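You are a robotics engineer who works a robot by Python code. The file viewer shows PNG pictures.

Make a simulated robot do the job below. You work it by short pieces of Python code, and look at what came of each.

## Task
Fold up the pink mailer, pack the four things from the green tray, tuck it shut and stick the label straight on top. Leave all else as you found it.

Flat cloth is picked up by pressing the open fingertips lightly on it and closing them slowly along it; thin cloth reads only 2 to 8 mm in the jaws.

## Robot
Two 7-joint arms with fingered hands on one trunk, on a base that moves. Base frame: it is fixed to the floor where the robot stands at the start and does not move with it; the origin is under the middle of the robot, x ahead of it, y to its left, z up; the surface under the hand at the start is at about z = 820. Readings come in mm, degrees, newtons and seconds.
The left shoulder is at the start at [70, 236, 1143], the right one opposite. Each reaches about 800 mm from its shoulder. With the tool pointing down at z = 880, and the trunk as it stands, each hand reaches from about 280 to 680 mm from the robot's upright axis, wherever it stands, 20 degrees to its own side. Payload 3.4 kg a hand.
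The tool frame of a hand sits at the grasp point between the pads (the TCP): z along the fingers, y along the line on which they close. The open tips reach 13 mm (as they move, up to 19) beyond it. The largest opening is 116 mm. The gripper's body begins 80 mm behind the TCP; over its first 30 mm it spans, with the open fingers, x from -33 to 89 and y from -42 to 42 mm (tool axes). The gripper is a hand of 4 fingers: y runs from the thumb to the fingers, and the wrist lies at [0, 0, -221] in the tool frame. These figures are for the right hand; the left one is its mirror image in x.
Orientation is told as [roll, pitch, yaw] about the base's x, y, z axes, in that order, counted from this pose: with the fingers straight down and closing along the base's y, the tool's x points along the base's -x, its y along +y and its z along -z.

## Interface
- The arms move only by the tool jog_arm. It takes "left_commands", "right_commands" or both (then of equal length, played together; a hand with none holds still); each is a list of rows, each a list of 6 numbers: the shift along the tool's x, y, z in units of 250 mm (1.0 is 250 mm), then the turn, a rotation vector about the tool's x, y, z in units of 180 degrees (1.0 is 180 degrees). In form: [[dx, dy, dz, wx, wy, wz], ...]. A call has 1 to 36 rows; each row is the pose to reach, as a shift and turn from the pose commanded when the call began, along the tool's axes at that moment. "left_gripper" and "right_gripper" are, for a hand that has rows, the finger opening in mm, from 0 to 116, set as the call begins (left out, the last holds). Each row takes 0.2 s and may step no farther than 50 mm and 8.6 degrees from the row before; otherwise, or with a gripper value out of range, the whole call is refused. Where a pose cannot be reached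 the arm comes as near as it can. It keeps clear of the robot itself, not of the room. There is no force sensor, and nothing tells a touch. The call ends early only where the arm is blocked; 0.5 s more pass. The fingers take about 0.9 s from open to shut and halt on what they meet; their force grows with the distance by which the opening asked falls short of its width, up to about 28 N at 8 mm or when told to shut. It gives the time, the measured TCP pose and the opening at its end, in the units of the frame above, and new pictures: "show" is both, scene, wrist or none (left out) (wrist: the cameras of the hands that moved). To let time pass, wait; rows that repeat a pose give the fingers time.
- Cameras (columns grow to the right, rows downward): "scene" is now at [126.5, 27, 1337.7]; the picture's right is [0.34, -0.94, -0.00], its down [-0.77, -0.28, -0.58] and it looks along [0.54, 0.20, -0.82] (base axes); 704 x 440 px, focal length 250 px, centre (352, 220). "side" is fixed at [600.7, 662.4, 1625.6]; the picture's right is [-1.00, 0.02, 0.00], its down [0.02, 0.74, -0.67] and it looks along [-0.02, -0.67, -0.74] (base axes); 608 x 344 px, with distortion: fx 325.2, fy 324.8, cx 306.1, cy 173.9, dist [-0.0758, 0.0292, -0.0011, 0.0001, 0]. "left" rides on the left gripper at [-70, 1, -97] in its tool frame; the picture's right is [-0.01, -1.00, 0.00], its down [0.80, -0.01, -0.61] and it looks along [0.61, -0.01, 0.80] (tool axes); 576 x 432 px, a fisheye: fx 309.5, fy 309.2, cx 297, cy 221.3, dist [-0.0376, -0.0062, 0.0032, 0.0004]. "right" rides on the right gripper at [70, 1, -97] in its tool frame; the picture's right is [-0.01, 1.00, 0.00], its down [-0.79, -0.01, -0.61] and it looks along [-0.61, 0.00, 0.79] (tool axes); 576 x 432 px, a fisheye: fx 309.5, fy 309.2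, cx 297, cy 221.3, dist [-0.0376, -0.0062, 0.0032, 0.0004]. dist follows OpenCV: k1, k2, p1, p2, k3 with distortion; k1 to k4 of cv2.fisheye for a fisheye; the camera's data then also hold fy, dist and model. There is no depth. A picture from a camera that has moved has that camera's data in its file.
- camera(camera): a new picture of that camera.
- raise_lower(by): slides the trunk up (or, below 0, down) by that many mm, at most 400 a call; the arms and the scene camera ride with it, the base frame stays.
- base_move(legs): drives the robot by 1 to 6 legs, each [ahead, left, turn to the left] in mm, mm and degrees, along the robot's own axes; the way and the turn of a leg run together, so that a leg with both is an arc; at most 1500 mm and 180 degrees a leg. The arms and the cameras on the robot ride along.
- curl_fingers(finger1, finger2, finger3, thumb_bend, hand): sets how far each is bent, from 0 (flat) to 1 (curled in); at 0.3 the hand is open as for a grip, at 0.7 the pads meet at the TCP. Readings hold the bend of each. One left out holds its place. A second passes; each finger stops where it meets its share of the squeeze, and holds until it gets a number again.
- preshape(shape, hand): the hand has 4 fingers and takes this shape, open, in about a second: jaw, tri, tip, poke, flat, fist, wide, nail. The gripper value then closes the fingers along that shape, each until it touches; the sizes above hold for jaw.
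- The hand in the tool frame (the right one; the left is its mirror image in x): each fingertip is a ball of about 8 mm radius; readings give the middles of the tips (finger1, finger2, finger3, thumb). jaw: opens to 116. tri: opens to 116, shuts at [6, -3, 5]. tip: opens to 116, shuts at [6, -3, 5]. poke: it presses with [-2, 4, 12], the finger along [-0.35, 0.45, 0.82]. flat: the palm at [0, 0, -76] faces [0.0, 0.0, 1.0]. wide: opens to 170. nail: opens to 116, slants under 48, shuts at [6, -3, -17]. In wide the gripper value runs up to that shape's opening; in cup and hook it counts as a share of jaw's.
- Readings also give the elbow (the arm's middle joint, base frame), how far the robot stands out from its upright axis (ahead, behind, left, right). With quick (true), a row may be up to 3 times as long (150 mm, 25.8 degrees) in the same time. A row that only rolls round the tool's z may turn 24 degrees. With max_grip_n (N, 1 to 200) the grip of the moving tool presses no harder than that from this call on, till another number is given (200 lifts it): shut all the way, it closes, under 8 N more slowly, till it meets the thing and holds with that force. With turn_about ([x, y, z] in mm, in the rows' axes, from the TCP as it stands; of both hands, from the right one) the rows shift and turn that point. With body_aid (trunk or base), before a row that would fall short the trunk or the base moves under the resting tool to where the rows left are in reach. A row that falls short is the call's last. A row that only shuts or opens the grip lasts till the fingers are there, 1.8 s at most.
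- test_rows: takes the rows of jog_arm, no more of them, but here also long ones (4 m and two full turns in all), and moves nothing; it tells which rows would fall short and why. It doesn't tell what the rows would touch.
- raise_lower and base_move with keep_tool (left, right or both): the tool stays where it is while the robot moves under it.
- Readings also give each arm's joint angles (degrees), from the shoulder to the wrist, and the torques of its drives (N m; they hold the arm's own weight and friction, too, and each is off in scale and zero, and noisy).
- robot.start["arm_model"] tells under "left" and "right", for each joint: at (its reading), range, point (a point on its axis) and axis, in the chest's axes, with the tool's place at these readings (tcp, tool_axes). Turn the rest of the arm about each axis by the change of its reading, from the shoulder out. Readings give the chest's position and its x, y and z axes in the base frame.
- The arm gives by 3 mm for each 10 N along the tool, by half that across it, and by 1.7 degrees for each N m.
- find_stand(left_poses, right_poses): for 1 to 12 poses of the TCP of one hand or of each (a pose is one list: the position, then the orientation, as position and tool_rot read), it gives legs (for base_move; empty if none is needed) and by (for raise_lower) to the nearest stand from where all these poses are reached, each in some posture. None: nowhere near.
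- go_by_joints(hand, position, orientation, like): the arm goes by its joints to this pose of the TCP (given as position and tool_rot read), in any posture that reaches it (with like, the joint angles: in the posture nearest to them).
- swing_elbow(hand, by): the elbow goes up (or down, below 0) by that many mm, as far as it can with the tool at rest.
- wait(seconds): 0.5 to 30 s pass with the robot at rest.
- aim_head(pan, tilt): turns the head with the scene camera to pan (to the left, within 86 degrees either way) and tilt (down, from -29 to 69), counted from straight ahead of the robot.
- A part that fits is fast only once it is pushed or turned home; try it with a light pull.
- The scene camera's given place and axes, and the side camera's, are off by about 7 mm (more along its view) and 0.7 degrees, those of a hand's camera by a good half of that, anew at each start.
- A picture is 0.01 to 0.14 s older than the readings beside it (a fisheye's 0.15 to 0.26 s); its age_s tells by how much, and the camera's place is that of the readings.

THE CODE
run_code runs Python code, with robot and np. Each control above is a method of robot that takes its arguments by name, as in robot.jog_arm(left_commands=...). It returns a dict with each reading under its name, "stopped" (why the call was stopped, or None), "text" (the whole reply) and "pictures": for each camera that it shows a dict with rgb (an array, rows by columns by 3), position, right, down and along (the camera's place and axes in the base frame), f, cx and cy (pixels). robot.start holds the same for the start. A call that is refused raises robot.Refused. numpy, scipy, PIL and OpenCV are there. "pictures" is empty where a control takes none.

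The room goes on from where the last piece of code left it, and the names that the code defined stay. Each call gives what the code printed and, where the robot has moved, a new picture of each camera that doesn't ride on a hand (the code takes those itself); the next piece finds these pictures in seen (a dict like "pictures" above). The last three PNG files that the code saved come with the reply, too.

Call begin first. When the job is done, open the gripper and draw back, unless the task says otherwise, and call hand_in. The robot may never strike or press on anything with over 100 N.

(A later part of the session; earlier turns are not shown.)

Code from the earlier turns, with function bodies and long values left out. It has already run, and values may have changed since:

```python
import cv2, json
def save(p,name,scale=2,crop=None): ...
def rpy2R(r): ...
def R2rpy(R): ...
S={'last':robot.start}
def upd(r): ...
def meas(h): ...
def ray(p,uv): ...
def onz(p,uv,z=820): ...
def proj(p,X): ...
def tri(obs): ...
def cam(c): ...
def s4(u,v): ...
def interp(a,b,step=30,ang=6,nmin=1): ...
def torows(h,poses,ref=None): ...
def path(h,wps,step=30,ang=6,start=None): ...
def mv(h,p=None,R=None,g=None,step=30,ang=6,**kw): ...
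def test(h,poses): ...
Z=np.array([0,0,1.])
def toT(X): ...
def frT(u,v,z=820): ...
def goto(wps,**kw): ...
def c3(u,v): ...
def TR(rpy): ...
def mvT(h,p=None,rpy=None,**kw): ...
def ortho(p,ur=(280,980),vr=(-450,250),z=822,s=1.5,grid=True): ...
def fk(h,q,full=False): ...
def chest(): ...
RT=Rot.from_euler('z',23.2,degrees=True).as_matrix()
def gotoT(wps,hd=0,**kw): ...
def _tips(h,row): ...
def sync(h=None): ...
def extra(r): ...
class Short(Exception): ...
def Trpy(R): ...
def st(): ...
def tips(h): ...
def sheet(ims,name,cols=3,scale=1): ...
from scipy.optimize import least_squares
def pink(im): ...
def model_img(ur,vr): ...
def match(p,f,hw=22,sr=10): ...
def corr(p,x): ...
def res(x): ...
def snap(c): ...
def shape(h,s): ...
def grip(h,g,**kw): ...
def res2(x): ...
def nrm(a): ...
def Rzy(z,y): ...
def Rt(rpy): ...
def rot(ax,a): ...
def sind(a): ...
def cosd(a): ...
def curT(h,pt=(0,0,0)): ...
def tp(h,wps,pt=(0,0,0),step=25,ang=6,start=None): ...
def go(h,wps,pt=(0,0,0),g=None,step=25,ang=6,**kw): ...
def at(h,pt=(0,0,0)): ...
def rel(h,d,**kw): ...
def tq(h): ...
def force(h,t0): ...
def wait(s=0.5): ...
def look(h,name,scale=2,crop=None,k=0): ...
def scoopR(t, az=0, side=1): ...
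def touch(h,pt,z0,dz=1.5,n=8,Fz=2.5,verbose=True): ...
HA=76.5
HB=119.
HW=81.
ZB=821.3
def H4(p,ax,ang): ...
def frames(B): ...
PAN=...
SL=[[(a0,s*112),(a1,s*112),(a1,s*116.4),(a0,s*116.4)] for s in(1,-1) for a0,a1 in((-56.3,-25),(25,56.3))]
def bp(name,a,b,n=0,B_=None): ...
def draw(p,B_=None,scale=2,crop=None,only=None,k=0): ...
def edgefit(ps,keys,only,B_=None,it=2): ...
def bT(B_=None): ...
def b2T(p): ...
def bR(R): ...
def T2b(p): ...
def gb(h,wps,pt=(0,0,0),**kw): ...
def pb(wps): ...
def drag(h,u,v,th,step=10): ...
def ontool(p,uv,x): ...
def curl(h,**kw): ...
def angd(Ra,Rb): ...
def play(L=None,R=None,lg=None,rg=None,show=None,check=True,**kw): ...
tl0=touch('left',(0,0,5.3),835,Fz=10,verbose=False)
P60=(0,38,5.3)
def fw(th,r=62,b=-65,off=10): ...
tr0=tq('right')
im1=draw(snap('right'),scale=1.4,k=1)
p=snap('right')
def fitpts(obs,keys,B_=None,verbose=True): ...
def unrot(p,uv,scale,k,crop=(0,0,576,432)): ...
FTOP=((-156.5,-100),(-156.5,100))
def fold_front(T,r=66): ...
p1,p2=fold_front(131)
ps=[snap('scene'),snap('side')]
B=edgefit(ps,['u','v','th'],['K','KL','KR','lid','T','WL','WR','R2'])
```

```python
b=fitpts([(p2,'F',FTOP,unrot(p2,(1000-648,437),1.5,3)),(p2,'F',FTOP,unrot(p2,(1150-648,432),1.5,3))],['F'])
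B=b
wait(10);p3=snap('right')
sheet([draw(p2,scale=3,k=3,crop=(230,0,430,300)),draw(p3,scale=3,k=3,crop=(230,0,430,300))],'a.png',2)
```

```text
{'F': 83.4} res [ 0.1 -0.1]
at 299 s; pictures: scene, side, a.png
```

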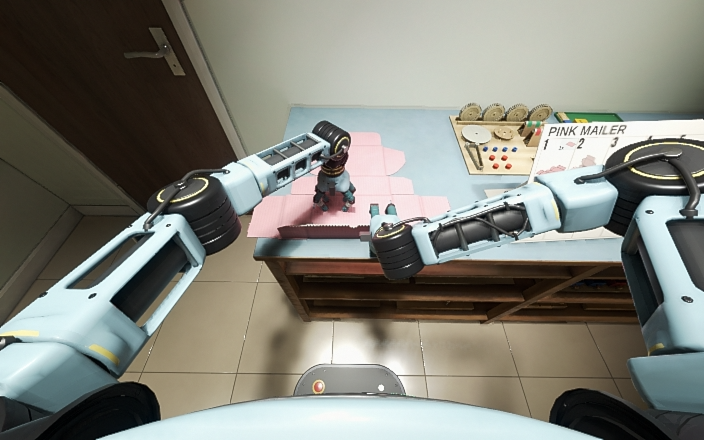

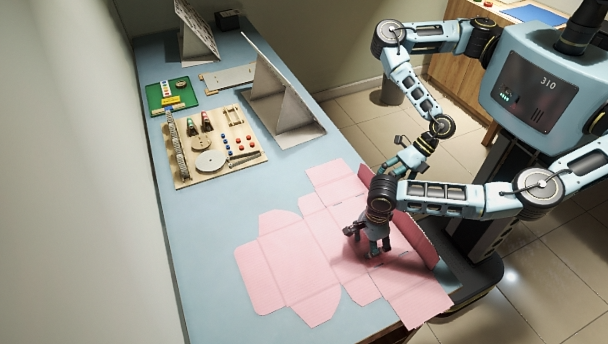

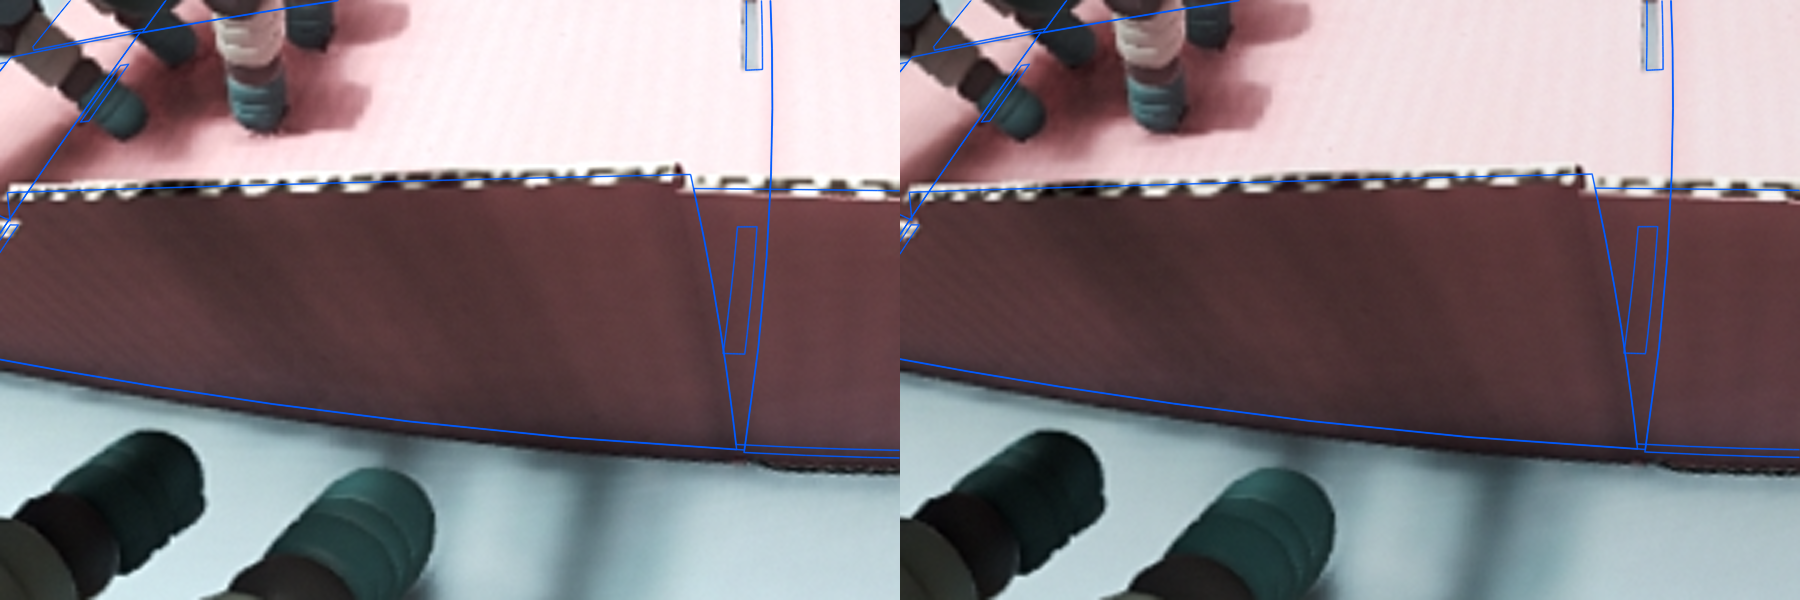

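```python
p1,p2=fold_front(140)
ps=[snap('scene'),snap('side')]
B=edgefit(ps,['u','v','th'],['K','KL','KR','lid','T','WL','WR','R2']);print([round(B[k],1) for k in('u','v','th')])
B['F']=90
sheet([draw(p2,scale=1.5,k=3),draw(snap('left'),scale=1.5)],'a.png',2)
```

```text
[np.float64(431.7), np.float64(-22.5), np.float64(1.3)]
at 306 s; pictures: scene, side, a.png
```

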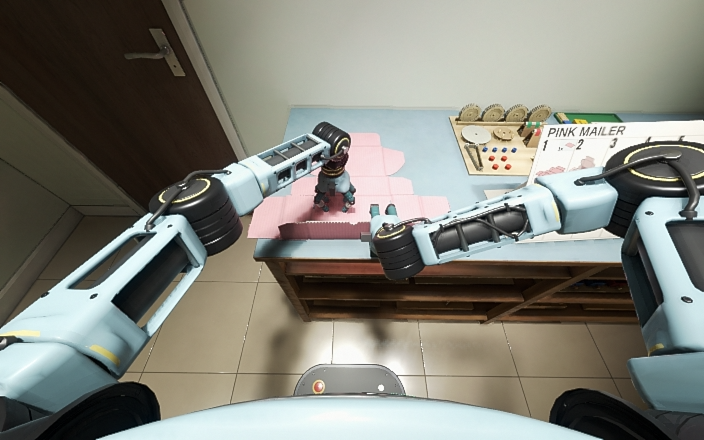

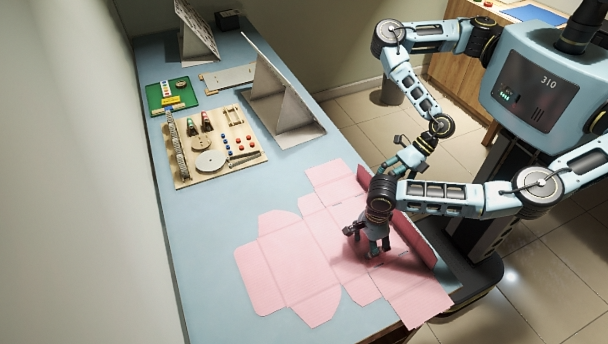

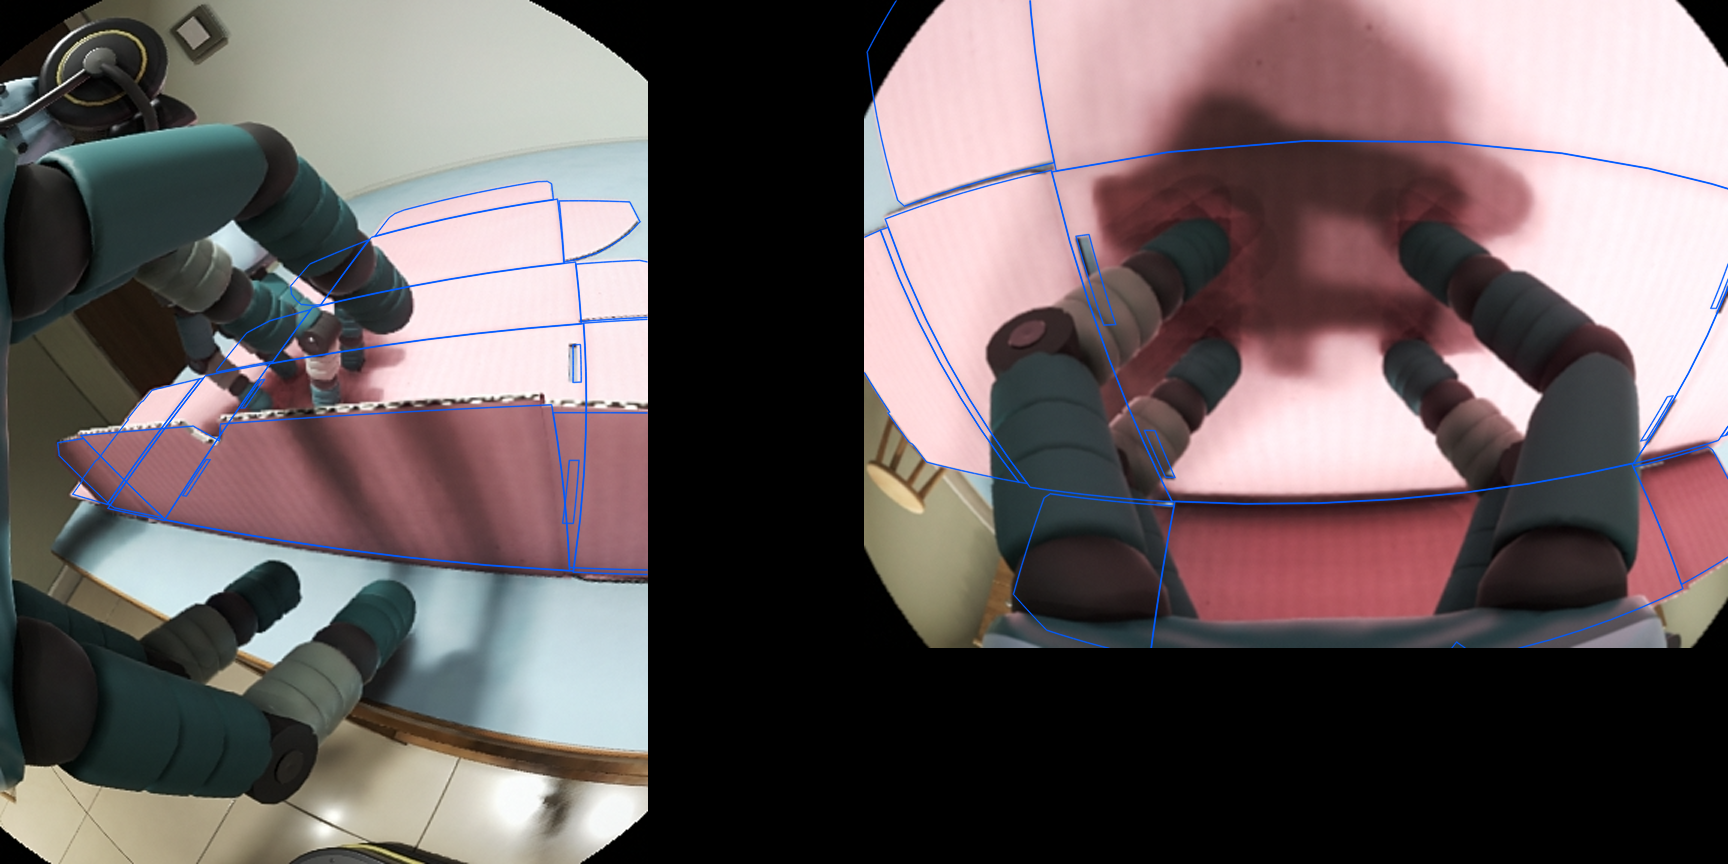

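```python
B['F']=91
gb('right',[((-125,-65,130),scoopR(20))],P60)
gb('right',[((-76,-20,140),(0,0,90))])
rel('left',(0,0,120))
go('left',[((430,190,980),(0,0,0))])
r=gotoT([(-15,-20)])
r=upd(robot.raise_lower(by=-60));sync()
gb('right',[((-75.5,0,130),(0,0,90))],g=40)
gb('right',[((-75.5,0,55),None)],(0,0,5.3))
st()
p=snap('right')
save(draw(p,scale=1.5,k=3),'a.png',1)
```

```text
left [532.6 190.4 920.9] [-0.1  0.2 -0.3] jaw 39.7 err [-0.   0.8 -0.1] q [ 79  40 -76  82 -99  96 -49] elb [ 282.  368. 1118.]
right [355.1 -23.9 883.3] [-0.1  0.2 91. ] jaw 39.8 err [-1.1  0.2  1.7] q [  93   19 -101  110   89  -80  -91] elb [ 320. -322. 1162.]
t 319.0 base [-12. -18.] -0.1 chest z 1152.5
at 319 s; pictures: scene, side, a.png
```

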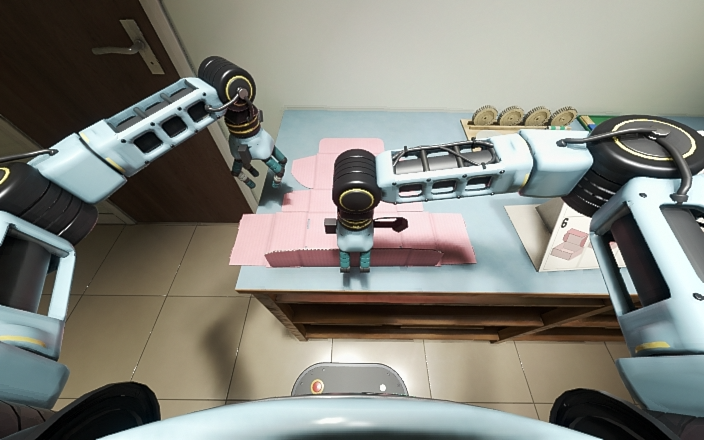

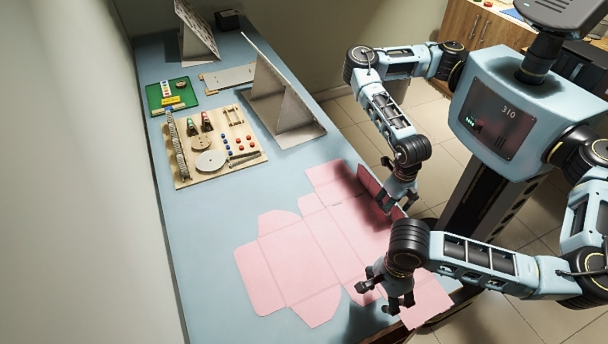

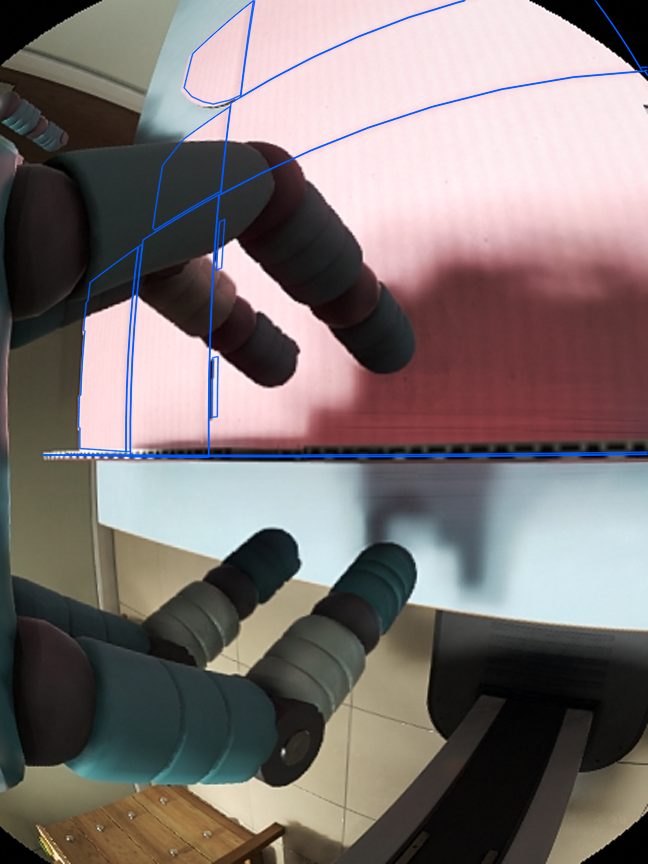

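```python
grip('right',0,max_grip_n=15);print(S['last']['right_gripper_width'])
PT=(0,0,5.3)
pw,Rw=curT('right',PT)
def liftpose(du,dv,ang,roll=0,yaw=0):
    piv=b2T((382,0,-1.5));Rm=rot((0,1,0),ang);Rr=rot((1,0,0),roll)
    return (piv+Rm@(pw-piv)+(du,dv,0),rot(Z,yaw)@Rr@Rm@Rw)
go('right',[liftpose(0,0,2),liftpose(-40,2,6,0,-.6),liftpose(-80,4,10,0,-1.3)],PT,step=10)
st()
# left hand into scoop attitude, outside the blank
def scoop(h,t,az,side=1): return scoopR(t,az,side)
print(Trpy(RT@scoopR(83,-90,1)),Trpy(RT@scoopR(83,-90,-1)))
for side in(1,-1):
    ps=tp('left',[((500,250,960),scoopR(20,-90,side)),((536,215,860),scoopR(80,-90,side))],(0,53*side,5.3))
    print(side,len(ps),test('left',ps[:36]).split('\n')[0])
```

```text
0.1
left [532.4 190.3 921.1] [-0.1  0.2 -0.3] jaw 39.7 err [-0.2  0.8  0.1] q [ 80  40 -76  82 -99  96 -49] elb [ 284.  368. 1113.]
right [294.2 -20.1 960.4] [10.   0.  90.1] jaw 0.1 err [0.3 0.  0.3] q [ 99  20 -92 114 108 -87 -87] elb [ 316. -324. 1187.]
t 324.0 base [-12. -18.] -0.1 chest z 1147.2
[-83.   0.   0.] [ 83.   0. 180.]
1 15 every row is in reach
-1 41 left hand would fall short: row 21, 22, 23, 24, 25, 26, 27, 28, 29, 30, 31, 32, 33, 34, 35, 36 (row 21: joint 7 at its end (1 is at the shoulder); short by 5.0 mm and 7.0 degrees; another posture of the arm reaches the last pose; with body_aid the robot looks for a place from which the rows are in reach)
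at 324 s; pictures: scene, side
```

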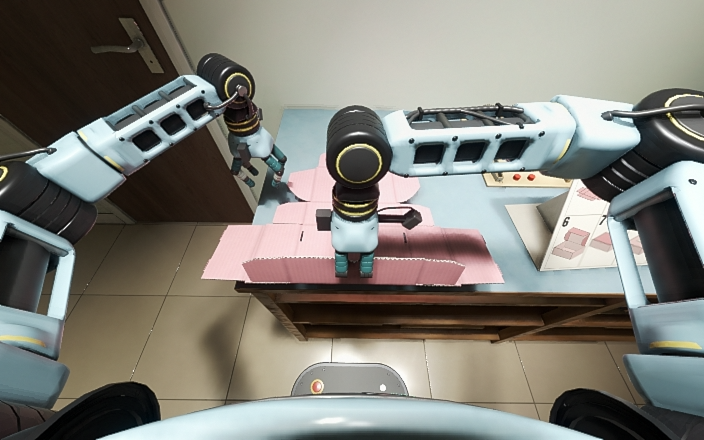

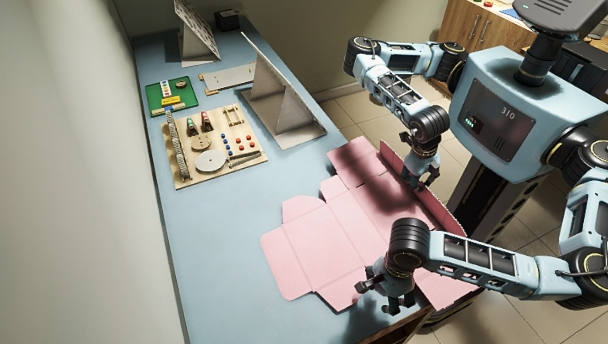

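```python
P90=(0,53,5.3)
go('left',[((500,260,940),scoopR(20,-90)),((536,215,860),scoopR(82,-90))],P90,g=90)
go('left',[((536,195,833),None)],P90)
st();print(tips('left').round(1))
def frames(B):
    T0=np.eye(4);T0[:3,:3]=rot(Z,B['th'])@rot((0,1,0),B.get('pitch',0))@rot((1,0,0),B.get('roll',0));T0[:3,3]=(B['u'],B['v'],B.get('z',ZB))
    F={'base':T0}
    F['F']=T0@H4((-HA,0,0),(0,1,0),B['F']);F['K']=T0@H4((HA,0,0),(0,-1,0),B['K'])
    F['lid']=F['K']@H4((HA+HW,0,0),(0,-1,0),B['lid']);F['T']=F['lid']@H4((306.5,0,0),(0,-1,0),B['T'])
    for s,n in((1,'L'),(-1,'R')):
        F['F'+n]=F['F']@H4((0,s*117.5,0),(s,0,0),B['F'+n]);F['K'+n]=F['K']@H4((0,s*117.5,0),(s,0,0),B['K'+n])
        F[n]=T0@H4((0,s*HB,0),(s,0,0),B[n]);F[n+'1']=F[n]@H4((0,s*202,0),(s,0,0),B[n+'2']/2);F[n+'2']=F[n+'1']@H4((0,s*208,0),(s,0,0),B[n+'2']/2)
        F['W'+n]=F['lid']@H4((0,s*108.5,0),(s,0,0),B['W'+n])
    return F
B.update(u=357.5,v=-19,th=0)
Bl=dict(B,pitch=10,z=ZB+66)
sheet([draw(snap('left'),Bl,scale=1.5,k=1),draw(snap('side'),Bl,scale=3,crop=(240,120,500,344))],'a.png',2)
```

```text
left [535.2 192.3 886.8] [-82.1   0.   -0.2] jaw 91.3 err [-0.8 -0.6  0.6] q [  50   37  -49   39  -40   93 -106] elb [ 244.  362. 1010.]
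right [294.4 -19.7 960.4] [10.   0.  90.1] jaw 0.1 err [0.5 0.5 0.3] q [ 99  20 -92 114 108 -87 -87] elb [ 316. -324. 1187.]
t 329.4 base [-12. -18.] -0.1 chest z 1147.2
[[554.  194.7 833.2]
 [516.  194.2 834.1]
 [515.9 179.1 938.6]
 [554.7 179.8 938.2]]
at 329 s; pictures: scene, side, a.png
```

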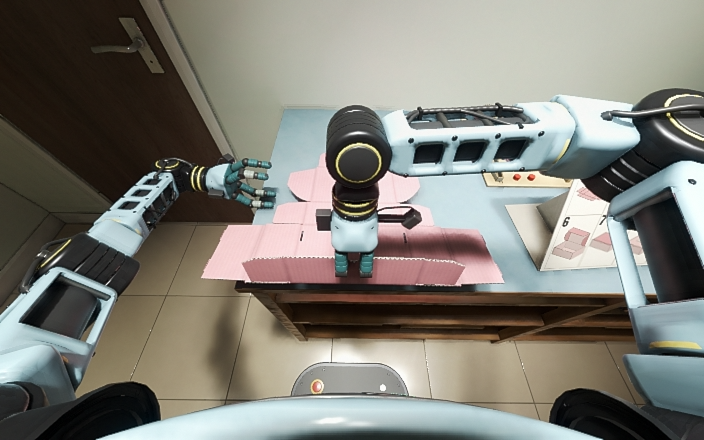

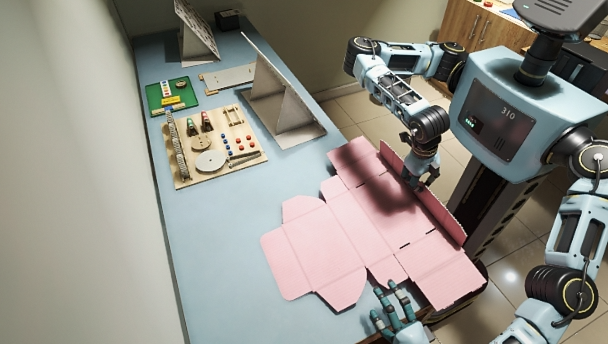

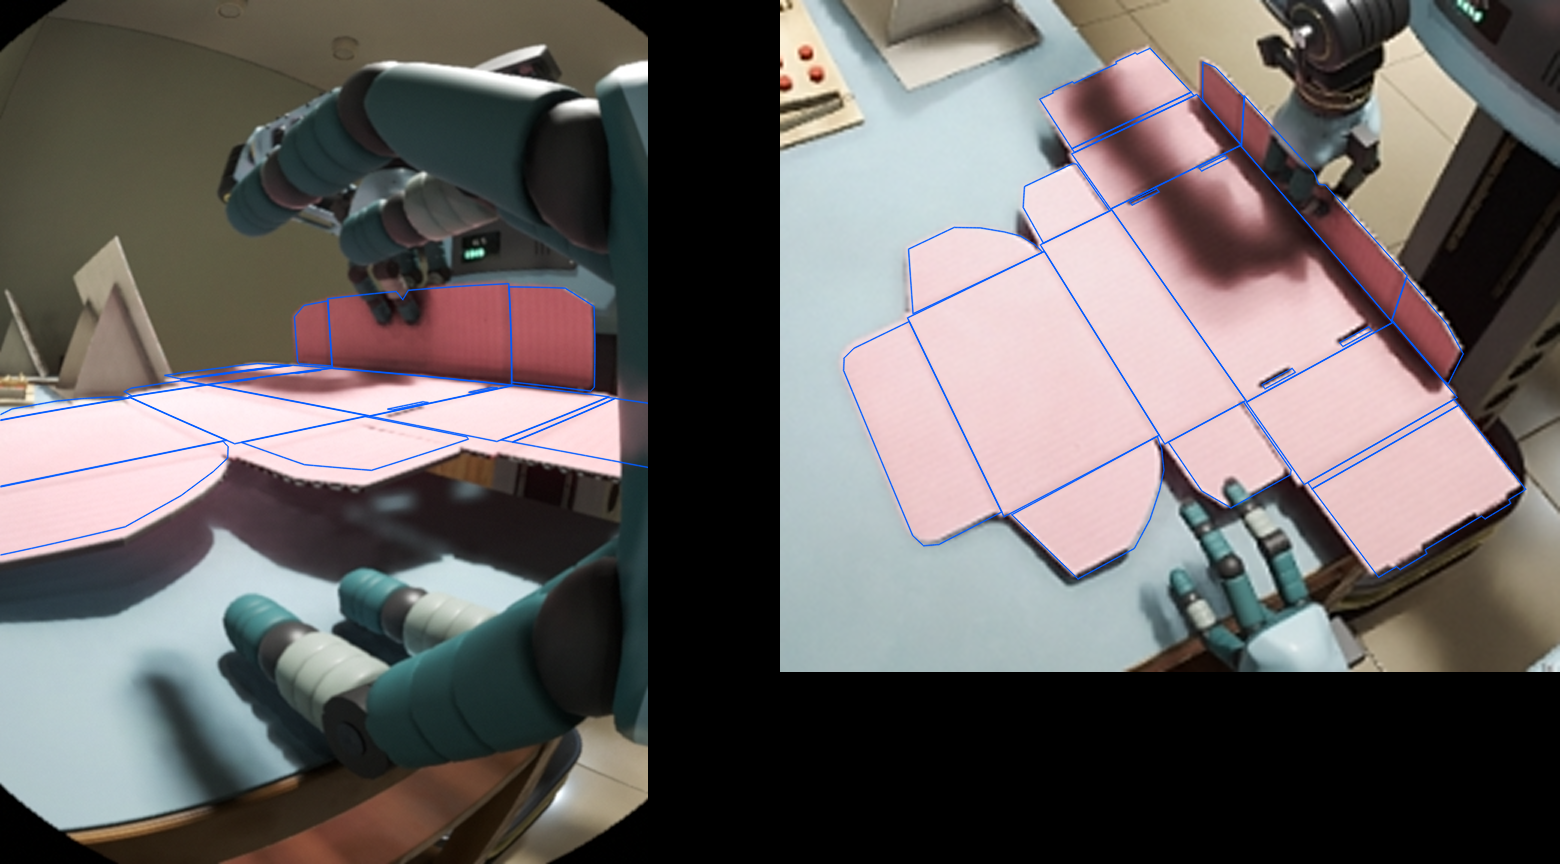

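```python
go('right',[liftpose(-84,4,14,0,-1.3)],PT,step=10)
go('left',[((537,80,833),None)],P90,step=15)
p1=snap('left')
go('right',[liftpose(-82,4,6,0,-1.3),liftpose(-80,4,0.1,0,-1.3)],PT,step=10)
p2=snap('left')
grip('right',40)
rel('right',(0,0,60))
B.update(u=352,v=-19,th=0)
sheet([np.rot90(cv2.resize(p1['rgb'],None,fx=1.3,fy=1.3)),draw(p2,scale=1.3,k=1),draw(snap('left'),scale=1.3,k=1)],'a.png',3)
st()
```

```text
left [537.6  76.5 886.3] [-82.1   0.   -0.2] jaw 91.2 err [ 0.6 -1.4  0.1] q [  46   33  -52   55  -40   75 -100] elb [245. 345. 999.]
right [275.8 -20.2 942. ] [ 0.1 -0.2 90.3] jaw 40.0 err [-0.6 -0.  -0.3] q [100  19 -95 124  97 -83 -76] elb [ 319. -323. 1196.]
t 337.3 base [-12. -18.] -0.1 chest z 1152.8
at 337 s; pictures: scene, side, a.png
```

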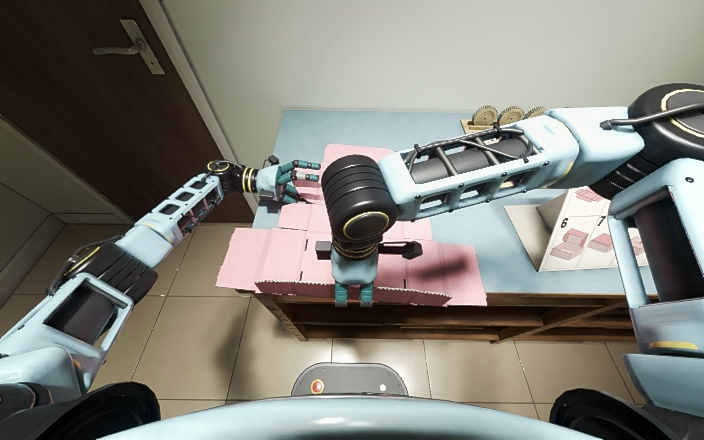

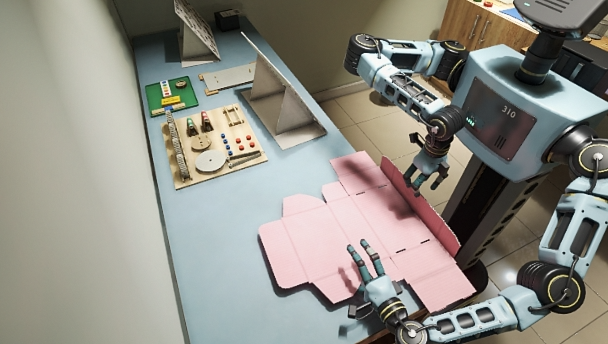

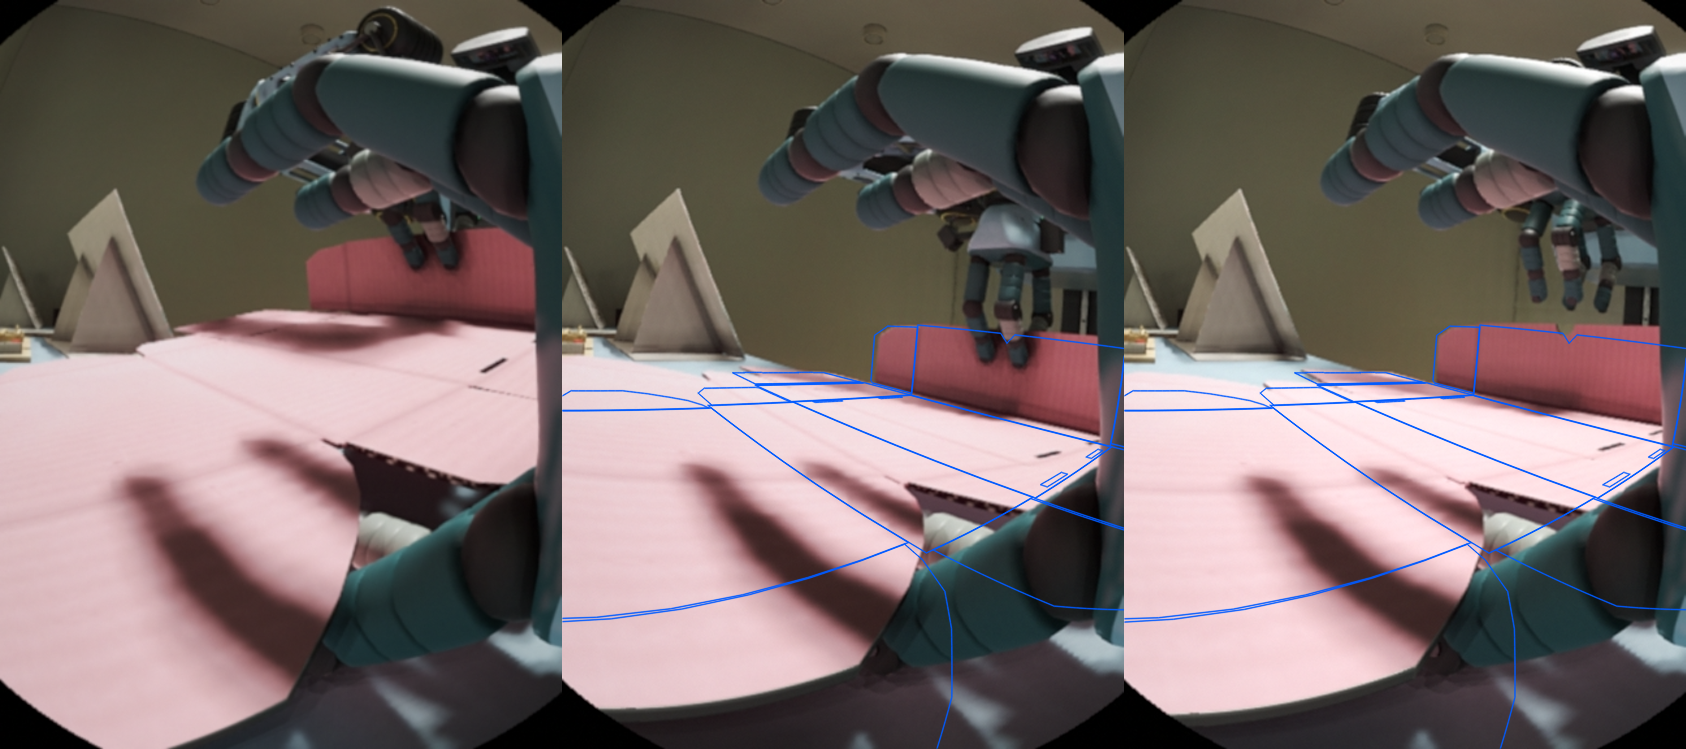

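```python
gb('right',[((0,-10,130),(0,0,0))],PT,g=60)
gb('right',[((35,-10,40),None)],PT)
gb('right',[((35,-10,18),None)],PT,step=8)
tr0=touch('right',PT,834,Fz=14,n=10)
def kw_(th,r=107.5,b=98,off=10): return np.array([HA+r*cosd(th)+off*sind(th),b,r*sind(th)-off*cosd(th)])
def kR(th,t=82): return rot((0,-1,0),th)@scoopR(t,-90)
tl0=tq('left')
gb('left',[(kw_(t),kR(t)) for t in range(14,41,5)],P90,step=10)
print(force('left',tl0),force('right',tr0));st()
B['K']=39
p1=snap('left');sheet([draw(p1,scale=1.5,k=1),draw(snap('side'),scale=3,crop=(240,120,500,344))],'a.png',2)
```

```text
right 832.5 [386.4 -30.1 832.4] [ 0.2  0.2 -0.5]
right 831.0 [387.6 -28.6 832.9] [-1.1 -1.9  2.3]
right 829.5 [386.8 -30.5 831.8] [-0.8 -0.4  1.3]
right 828.0 [386.  -28.5 830. ] [ 1.4 -0.6  1.5]
right 826.5 [386.  -28.5 829.6] [-0.8 -1.2  5.2]
right 825.0 [387.6 -28.8 830.8] [-2.1 -1.  12.8]
right 823.5 [387.6 -28.7 830.8] [ 1.2  0.6 15.7]
[5.8 0.8 3.4] [-1.9 -1.4 16.3]
left [486.7  78.1 922.5] [-82.  -39.4   0.2] jaw 90.8 err [ 1.9  1.2 -0. ] q [  30   46  -41   86  -42   60 -131] elb [179. 398. 987.]
right [387.  -29.  836.1] [-0.  -0.1  0. ] jaw 59.9 err [-0.   0.   7.3] q [  92   17 -109  101   88  -72   -6] elb [ 321. -313. 1155.]
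t 351.4 base [-12. -18.] -0.1 chest z 1151.7
at 351 s; pictures: scene, side, a.png
```

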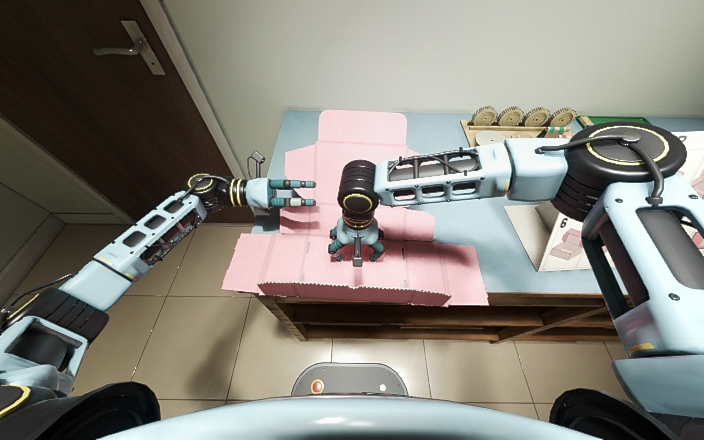

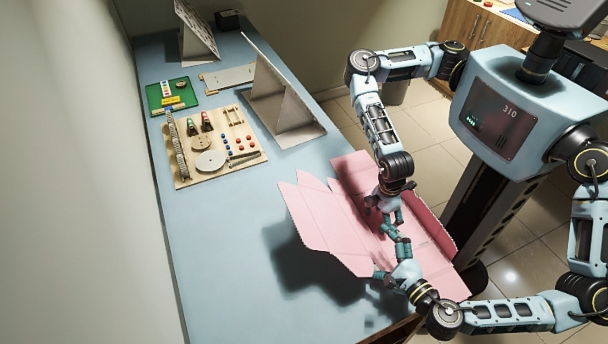

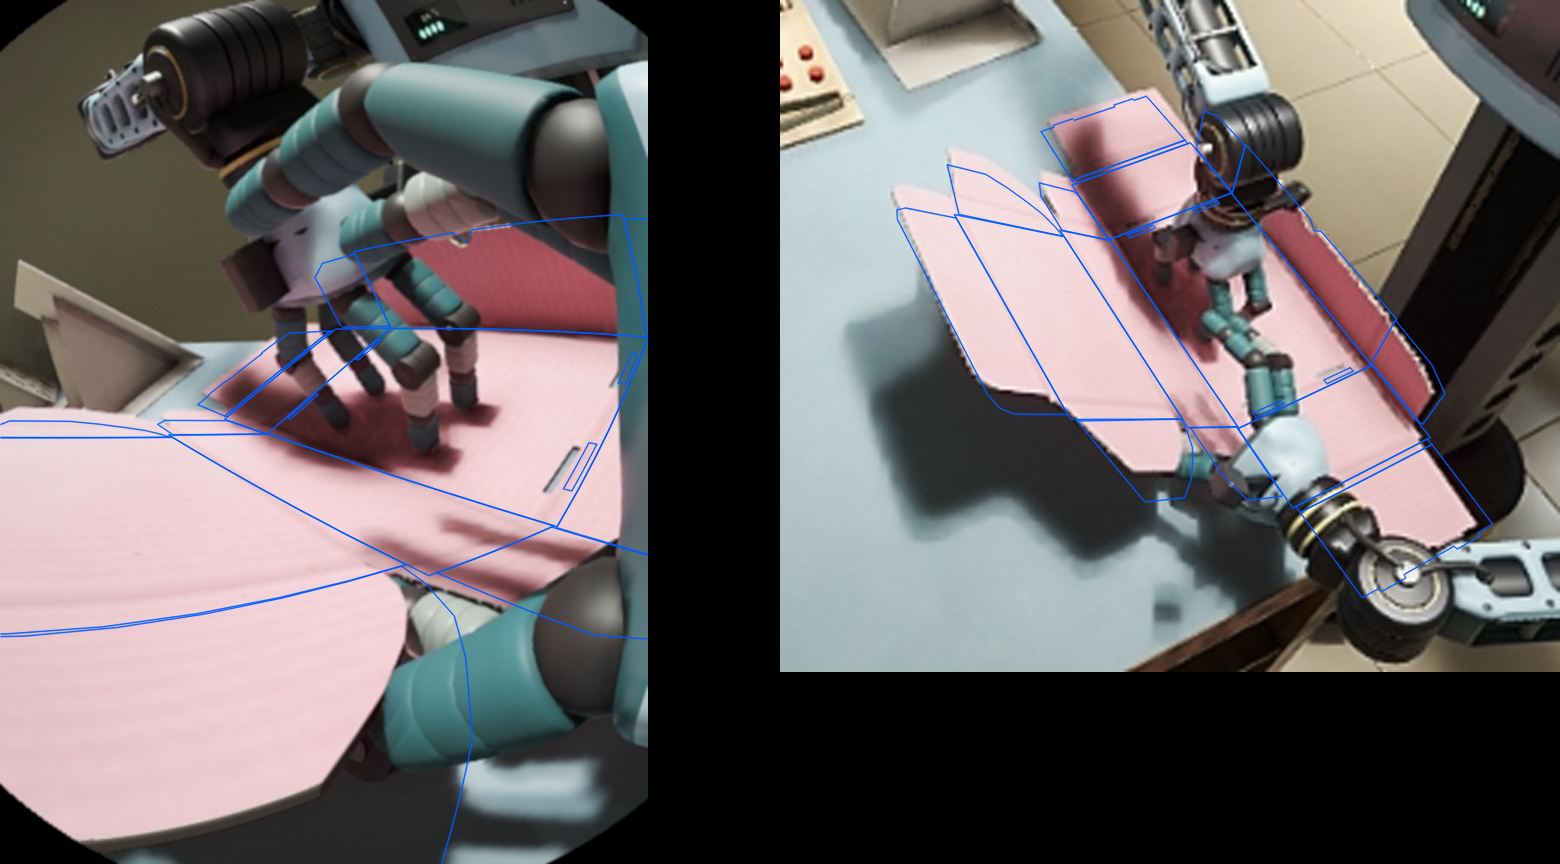

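```python
B['v']-=7
gb('left',[(kw_(42,b=98),kR(42,88)),(kw_(50,b=92),kR(50,96))]+[(kw_(t,b=92),kR(min(t,70),98)) for t in range(55,81,5)],P90,step=10)
print(force('left',tl0),force('right',tr0));st()
B['K']=78
p1=snap('left');s1=snap('side')
sheet([draw(p1,scale=1.5,k=1),draw(s1,scale=3,crop=(240,120,500,344))],'a.png',2)
```

```text
[ 8.4 -4.   4.2] [-1.8 -1.1 14.6]
left [406.8  78.5 943.8] [-97.5 -70.1  -0.4] jaw 91.4 err [-1.6 -0.1  0.7] q [  19   45  -31   92  -39   74 -164] elb [150. 397. 967.]
right [387.  -28.9 836.3] [-0.1 -0.1 -0.1] jaw 60.5 err [0.  0.1 7.5] q [  92   17 -109  101   88  -72   -6] elb [ 323. -314. 1152.]
t 354.1 base [-12. -18.] -0.1 chest z 1152.2
at 354 s; pictures: scene, side, a.png
```

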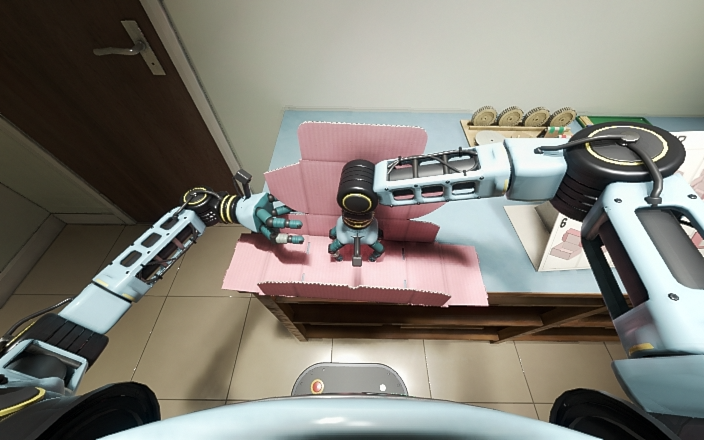

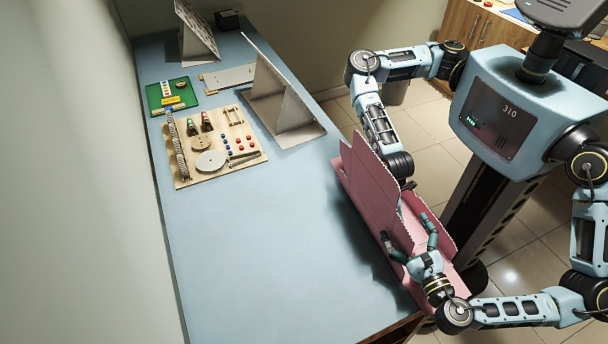

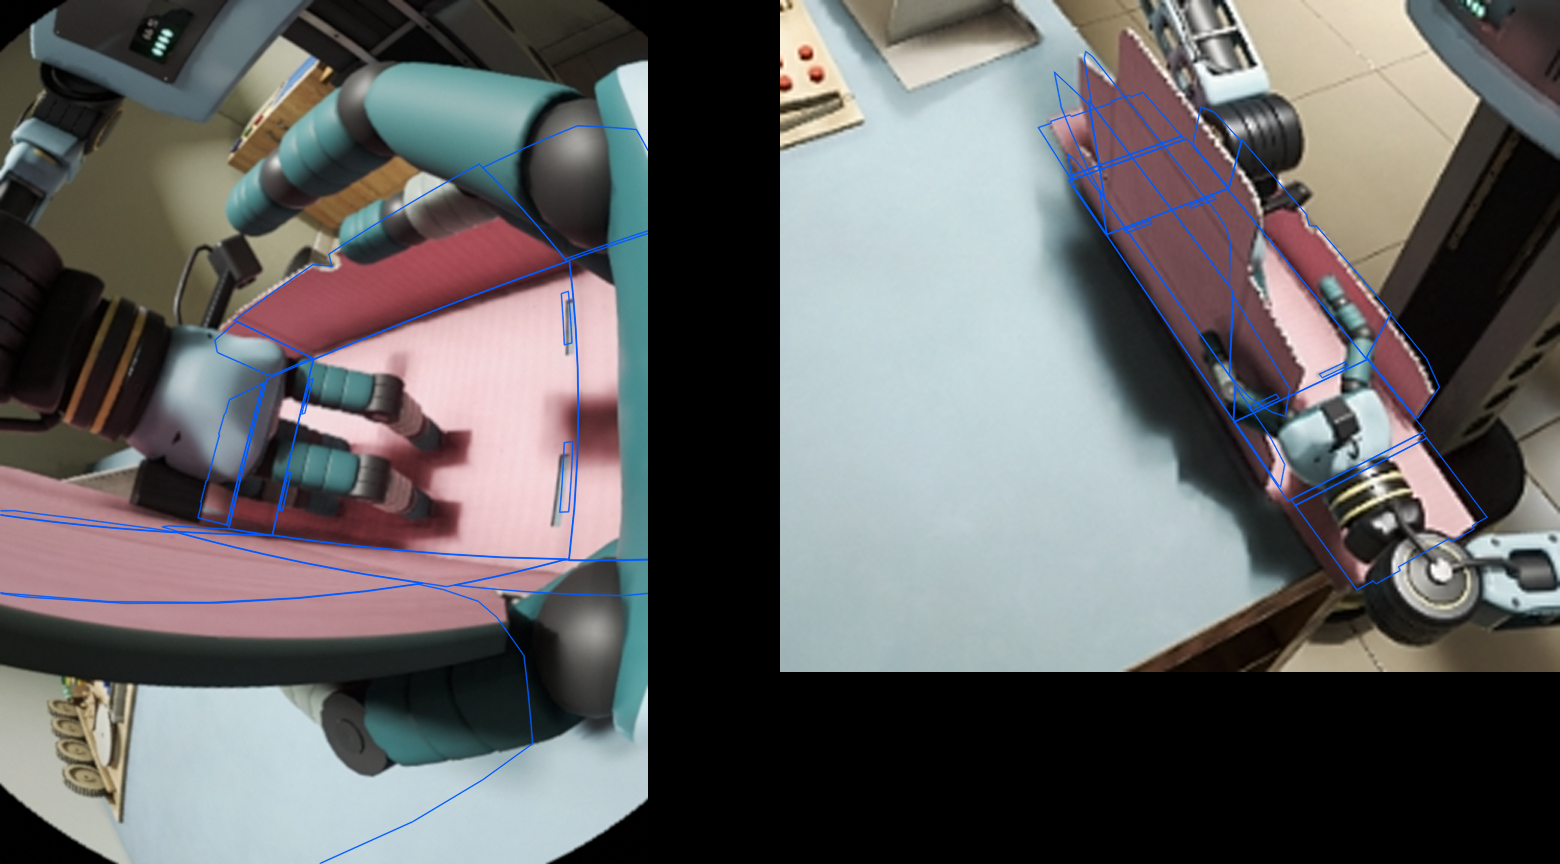

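```python
gb('left',[(kw_(t,b=92),kR(min(t,70),np.interp(t,[20,60],[86,98]))) for t in range(75,19,-5)],P90,step=10)
p1=snap('left')
gb('left',[(kw_(20,b=215),None)],P90)
p2=snap('left');s1=snap('side');s2=snap('scene')
B['K']=35
sheet([draw(p2,scale=1.5,k=1),draw(s1,scale=3,crop=(240,120,500,344))],'a.png',2)
```

```text
at 360 s; pictures: scene, side, a.png
```

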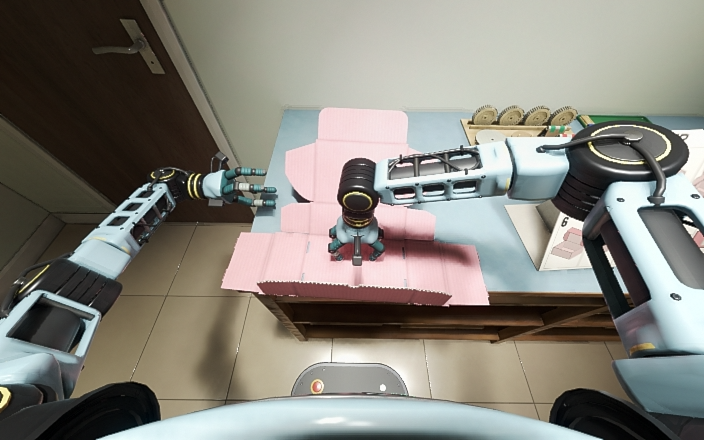

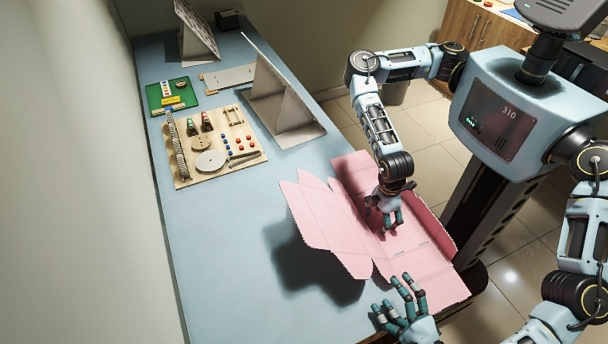

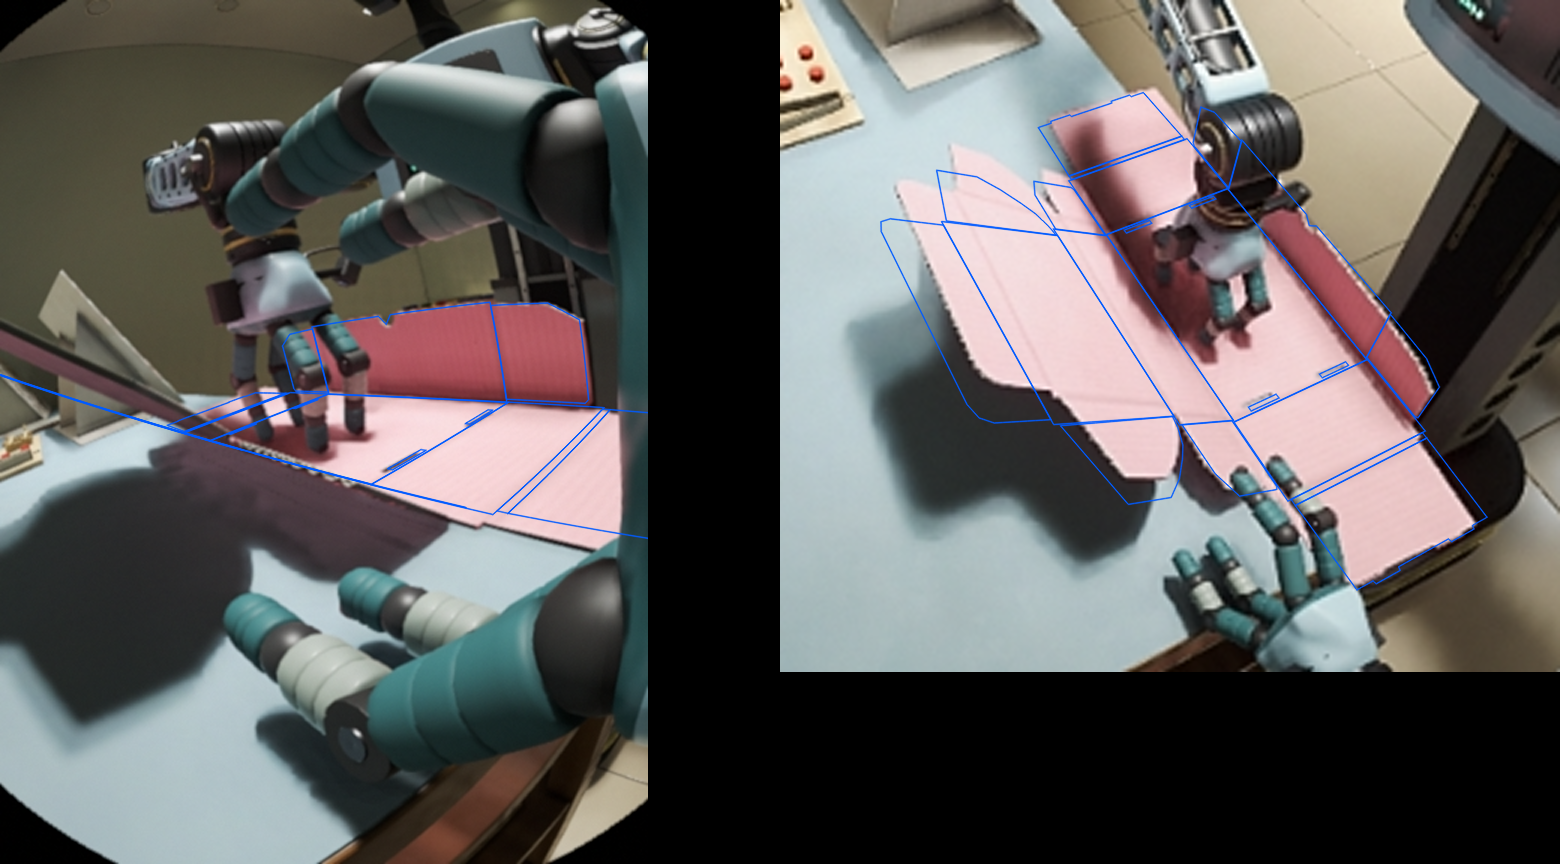

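```python
from scipy.ndimage import map_coordinates
def _samples():
    o=[]
    for n,P in list(PAN.items())+[('base',s[::-1]) for s in SL]:
        P=np.array(P+[P[0]],float)
        for i in range(len(P)-1):
            Ln=np.linalg.norm(P[i+1]-P[i]);k=int(Ln/6)
            for t in (np.arange(k)+.5)/max(k,1): o.append((n,P[i]+(P[i+1]-P[i])*t,(P[i+1]-P[i])/Ln))
    return o
SAMP=_samples();SN=np.array([s[0] for s in SAMP]);SP=np.array([np.r_[s[1],0,1] for s in SAMP]);SD=np.array([np.r_[s[2],0,0] for s in SAMP])
def _w(F,P,idx=None):
    X=np.zeros((len(P),3));nn=SN if idx is None else SN[idx]
    for n in set(nn): m=nn==n;X[m]=(P[m]@F[n].T)[:,:3]
    return X@RT.T
def pink2(im):
    f=im.astype(np.float32);s=f.sum(2)+30
    return np.clip(((f[...,0]-f[...,1])/s+0.005)/0.03,0,1)*np.clip(((f[...,2]-f[...,1])/s+0.03)/0.02,0,1)
def mask(p,F,sc=2):
    M=np.zeros((p['rgb'].shape[0]*sc,p['rgb'].shape[1]*sc),np.uint8)
    def poly(n,P):
        P=np.array(P+[P[0]],float);Q=np.concatenate([np.linspace(P[i],P[i+1],8) for i in range(len(P)-1)])
        X=(F[n]@np.c_[Q,np.zeros(len(Q)),np.ones(len(Q))].T).T[:,:3]@RT.T
        return (np.clip((proj(p,X)+.5)*sc-.5,-3000,3000)).round().astype(np.int32)
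    for n,P in PAN.items(): cv2.fillPoly(M,[poly(n,P)],1)
    return cv2.morphologyEx(M,cv2.MORPH_CLOSE,np.ones((7,7),np.uint8))
def silfit(ps,keys,B_=None,Rs=(12,8,5,3,3),verbose=True,skip=()):
    b=dict(B_ or B);PK=[cv2.GaussianBlur(pink2(p['rgb']),(0,0),.7) for p in ps]
    for k in keys:b.setdefault(k,0 if k!='z' else ZB)
    for Rr in Rs:
        F=frames(b);X=_w(F,SP);X2=_w(F,SP+SD);con=[]
        for p,I in zip(ps,PK):
            uv=proj(p,X);t=proj(p,X2)-uv;t/=np.linalg.norm(t,axis=1,keepdims=True)+1e-9;nv=t[:,::-1]*(1,-1);M=mask(p,F);h,w=I.shape
            ok=(uv[:,0]>15)&(uv[:,0]<w-15)&(uv[:,1]>15)&(uv[:,1]<h-15)&(((X-p['position'])@p['along'])>20)&~np.isin(SN,skip)
            ms=lambda q:map_coordinates(M,((q+.5)*2-.5).T[::-1],order=0)
            a,c=ms(uv+2*nv),ms(uv-2*nv);ok&=a!=c;nv[a>c]*=-1
            idx=np.where(ok)[0]
            if not len(idx):continue
            R_=Rr*(1.5 if p['cam'] in('left','right') else 1);s=np.arange(-R_-2,R_+2.01,.5)
            Q=uv[idx,None]+nv[idx,None]*s[None,:,None];pr=map_coordinates(I,[Q[...,1],Q[...,0]],order=1)
            g=pr[:,:-8]-pr[:,8:];g2=pr[:,2:-6]-pr[:,6:-2];ss=s[4:-4];sc_=(g+g2)/2*(1-0.3*abs(ss)/R_);j=sc_.argmax(1);good=g[np.arange(len(j)),j]>0.6
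            idx=idx[good];tg=uv[idx]+nv[idx]*(ss[j[good]]-0.4)[:,None]
            dist=np.linalg.norm(X[idx]-p['position'],axis=1)
            con.append((p,idx,tg,nv[idx],1/np.sqrt(1+(1.2*p['f']/dist)**2)))
        x0=np.array([b[k] for k in keys],float)
        def rs(x):
            b.update(zip(keys,x));F=frames(b)
            return np.concatenate([((proj(p,_w(F,SP[idx],idx))-tg)*nv).sum(1)*wt for p,idx,tg,nv,wt in con if len(idx)]+[(x-x0)*.05])
        so=least_squares(rs,x0,loss='cauchy',f_scale=Rr/5);b.update(zip(keys,map(float,so.x)))
    if verbose:
        sg=np.sqrt(np.diag(np.linalg.inv(so.jac.T@so.jac+1e-6*np.eye(len(keys)))))
        print(' '.join('%s=%.1f(%.1f)'%(k,b[k],s) for k,s in zip(keys,sg)),'n',[len(c[1]) for c in con])
    return b
B.update(K=39,lid=5,v=-29)
B=silfit([p2,s1,s2],['u','v','th','K','lid','WL','WR','F','KL'])
sheet([draw(p2,scale=1.3,k=1),draw(s1,scale=3,crop=(240,120,500,344)),draw(s2,scale=2.5,crop=(200,80,500,330))],'a.png',3,0.8)
```

```text
u=353.8(0.2) v=-27.1(0.4) th=-3.0(0.1) K=38.9(0.2) lid=2.0(0.3) WL=2.0(0.5) WR=-0.2(0.5) F=91.4(0.6) KL=2.5(1.3) n [288, 200, 362]
at 360 s; pictures: a.png
```

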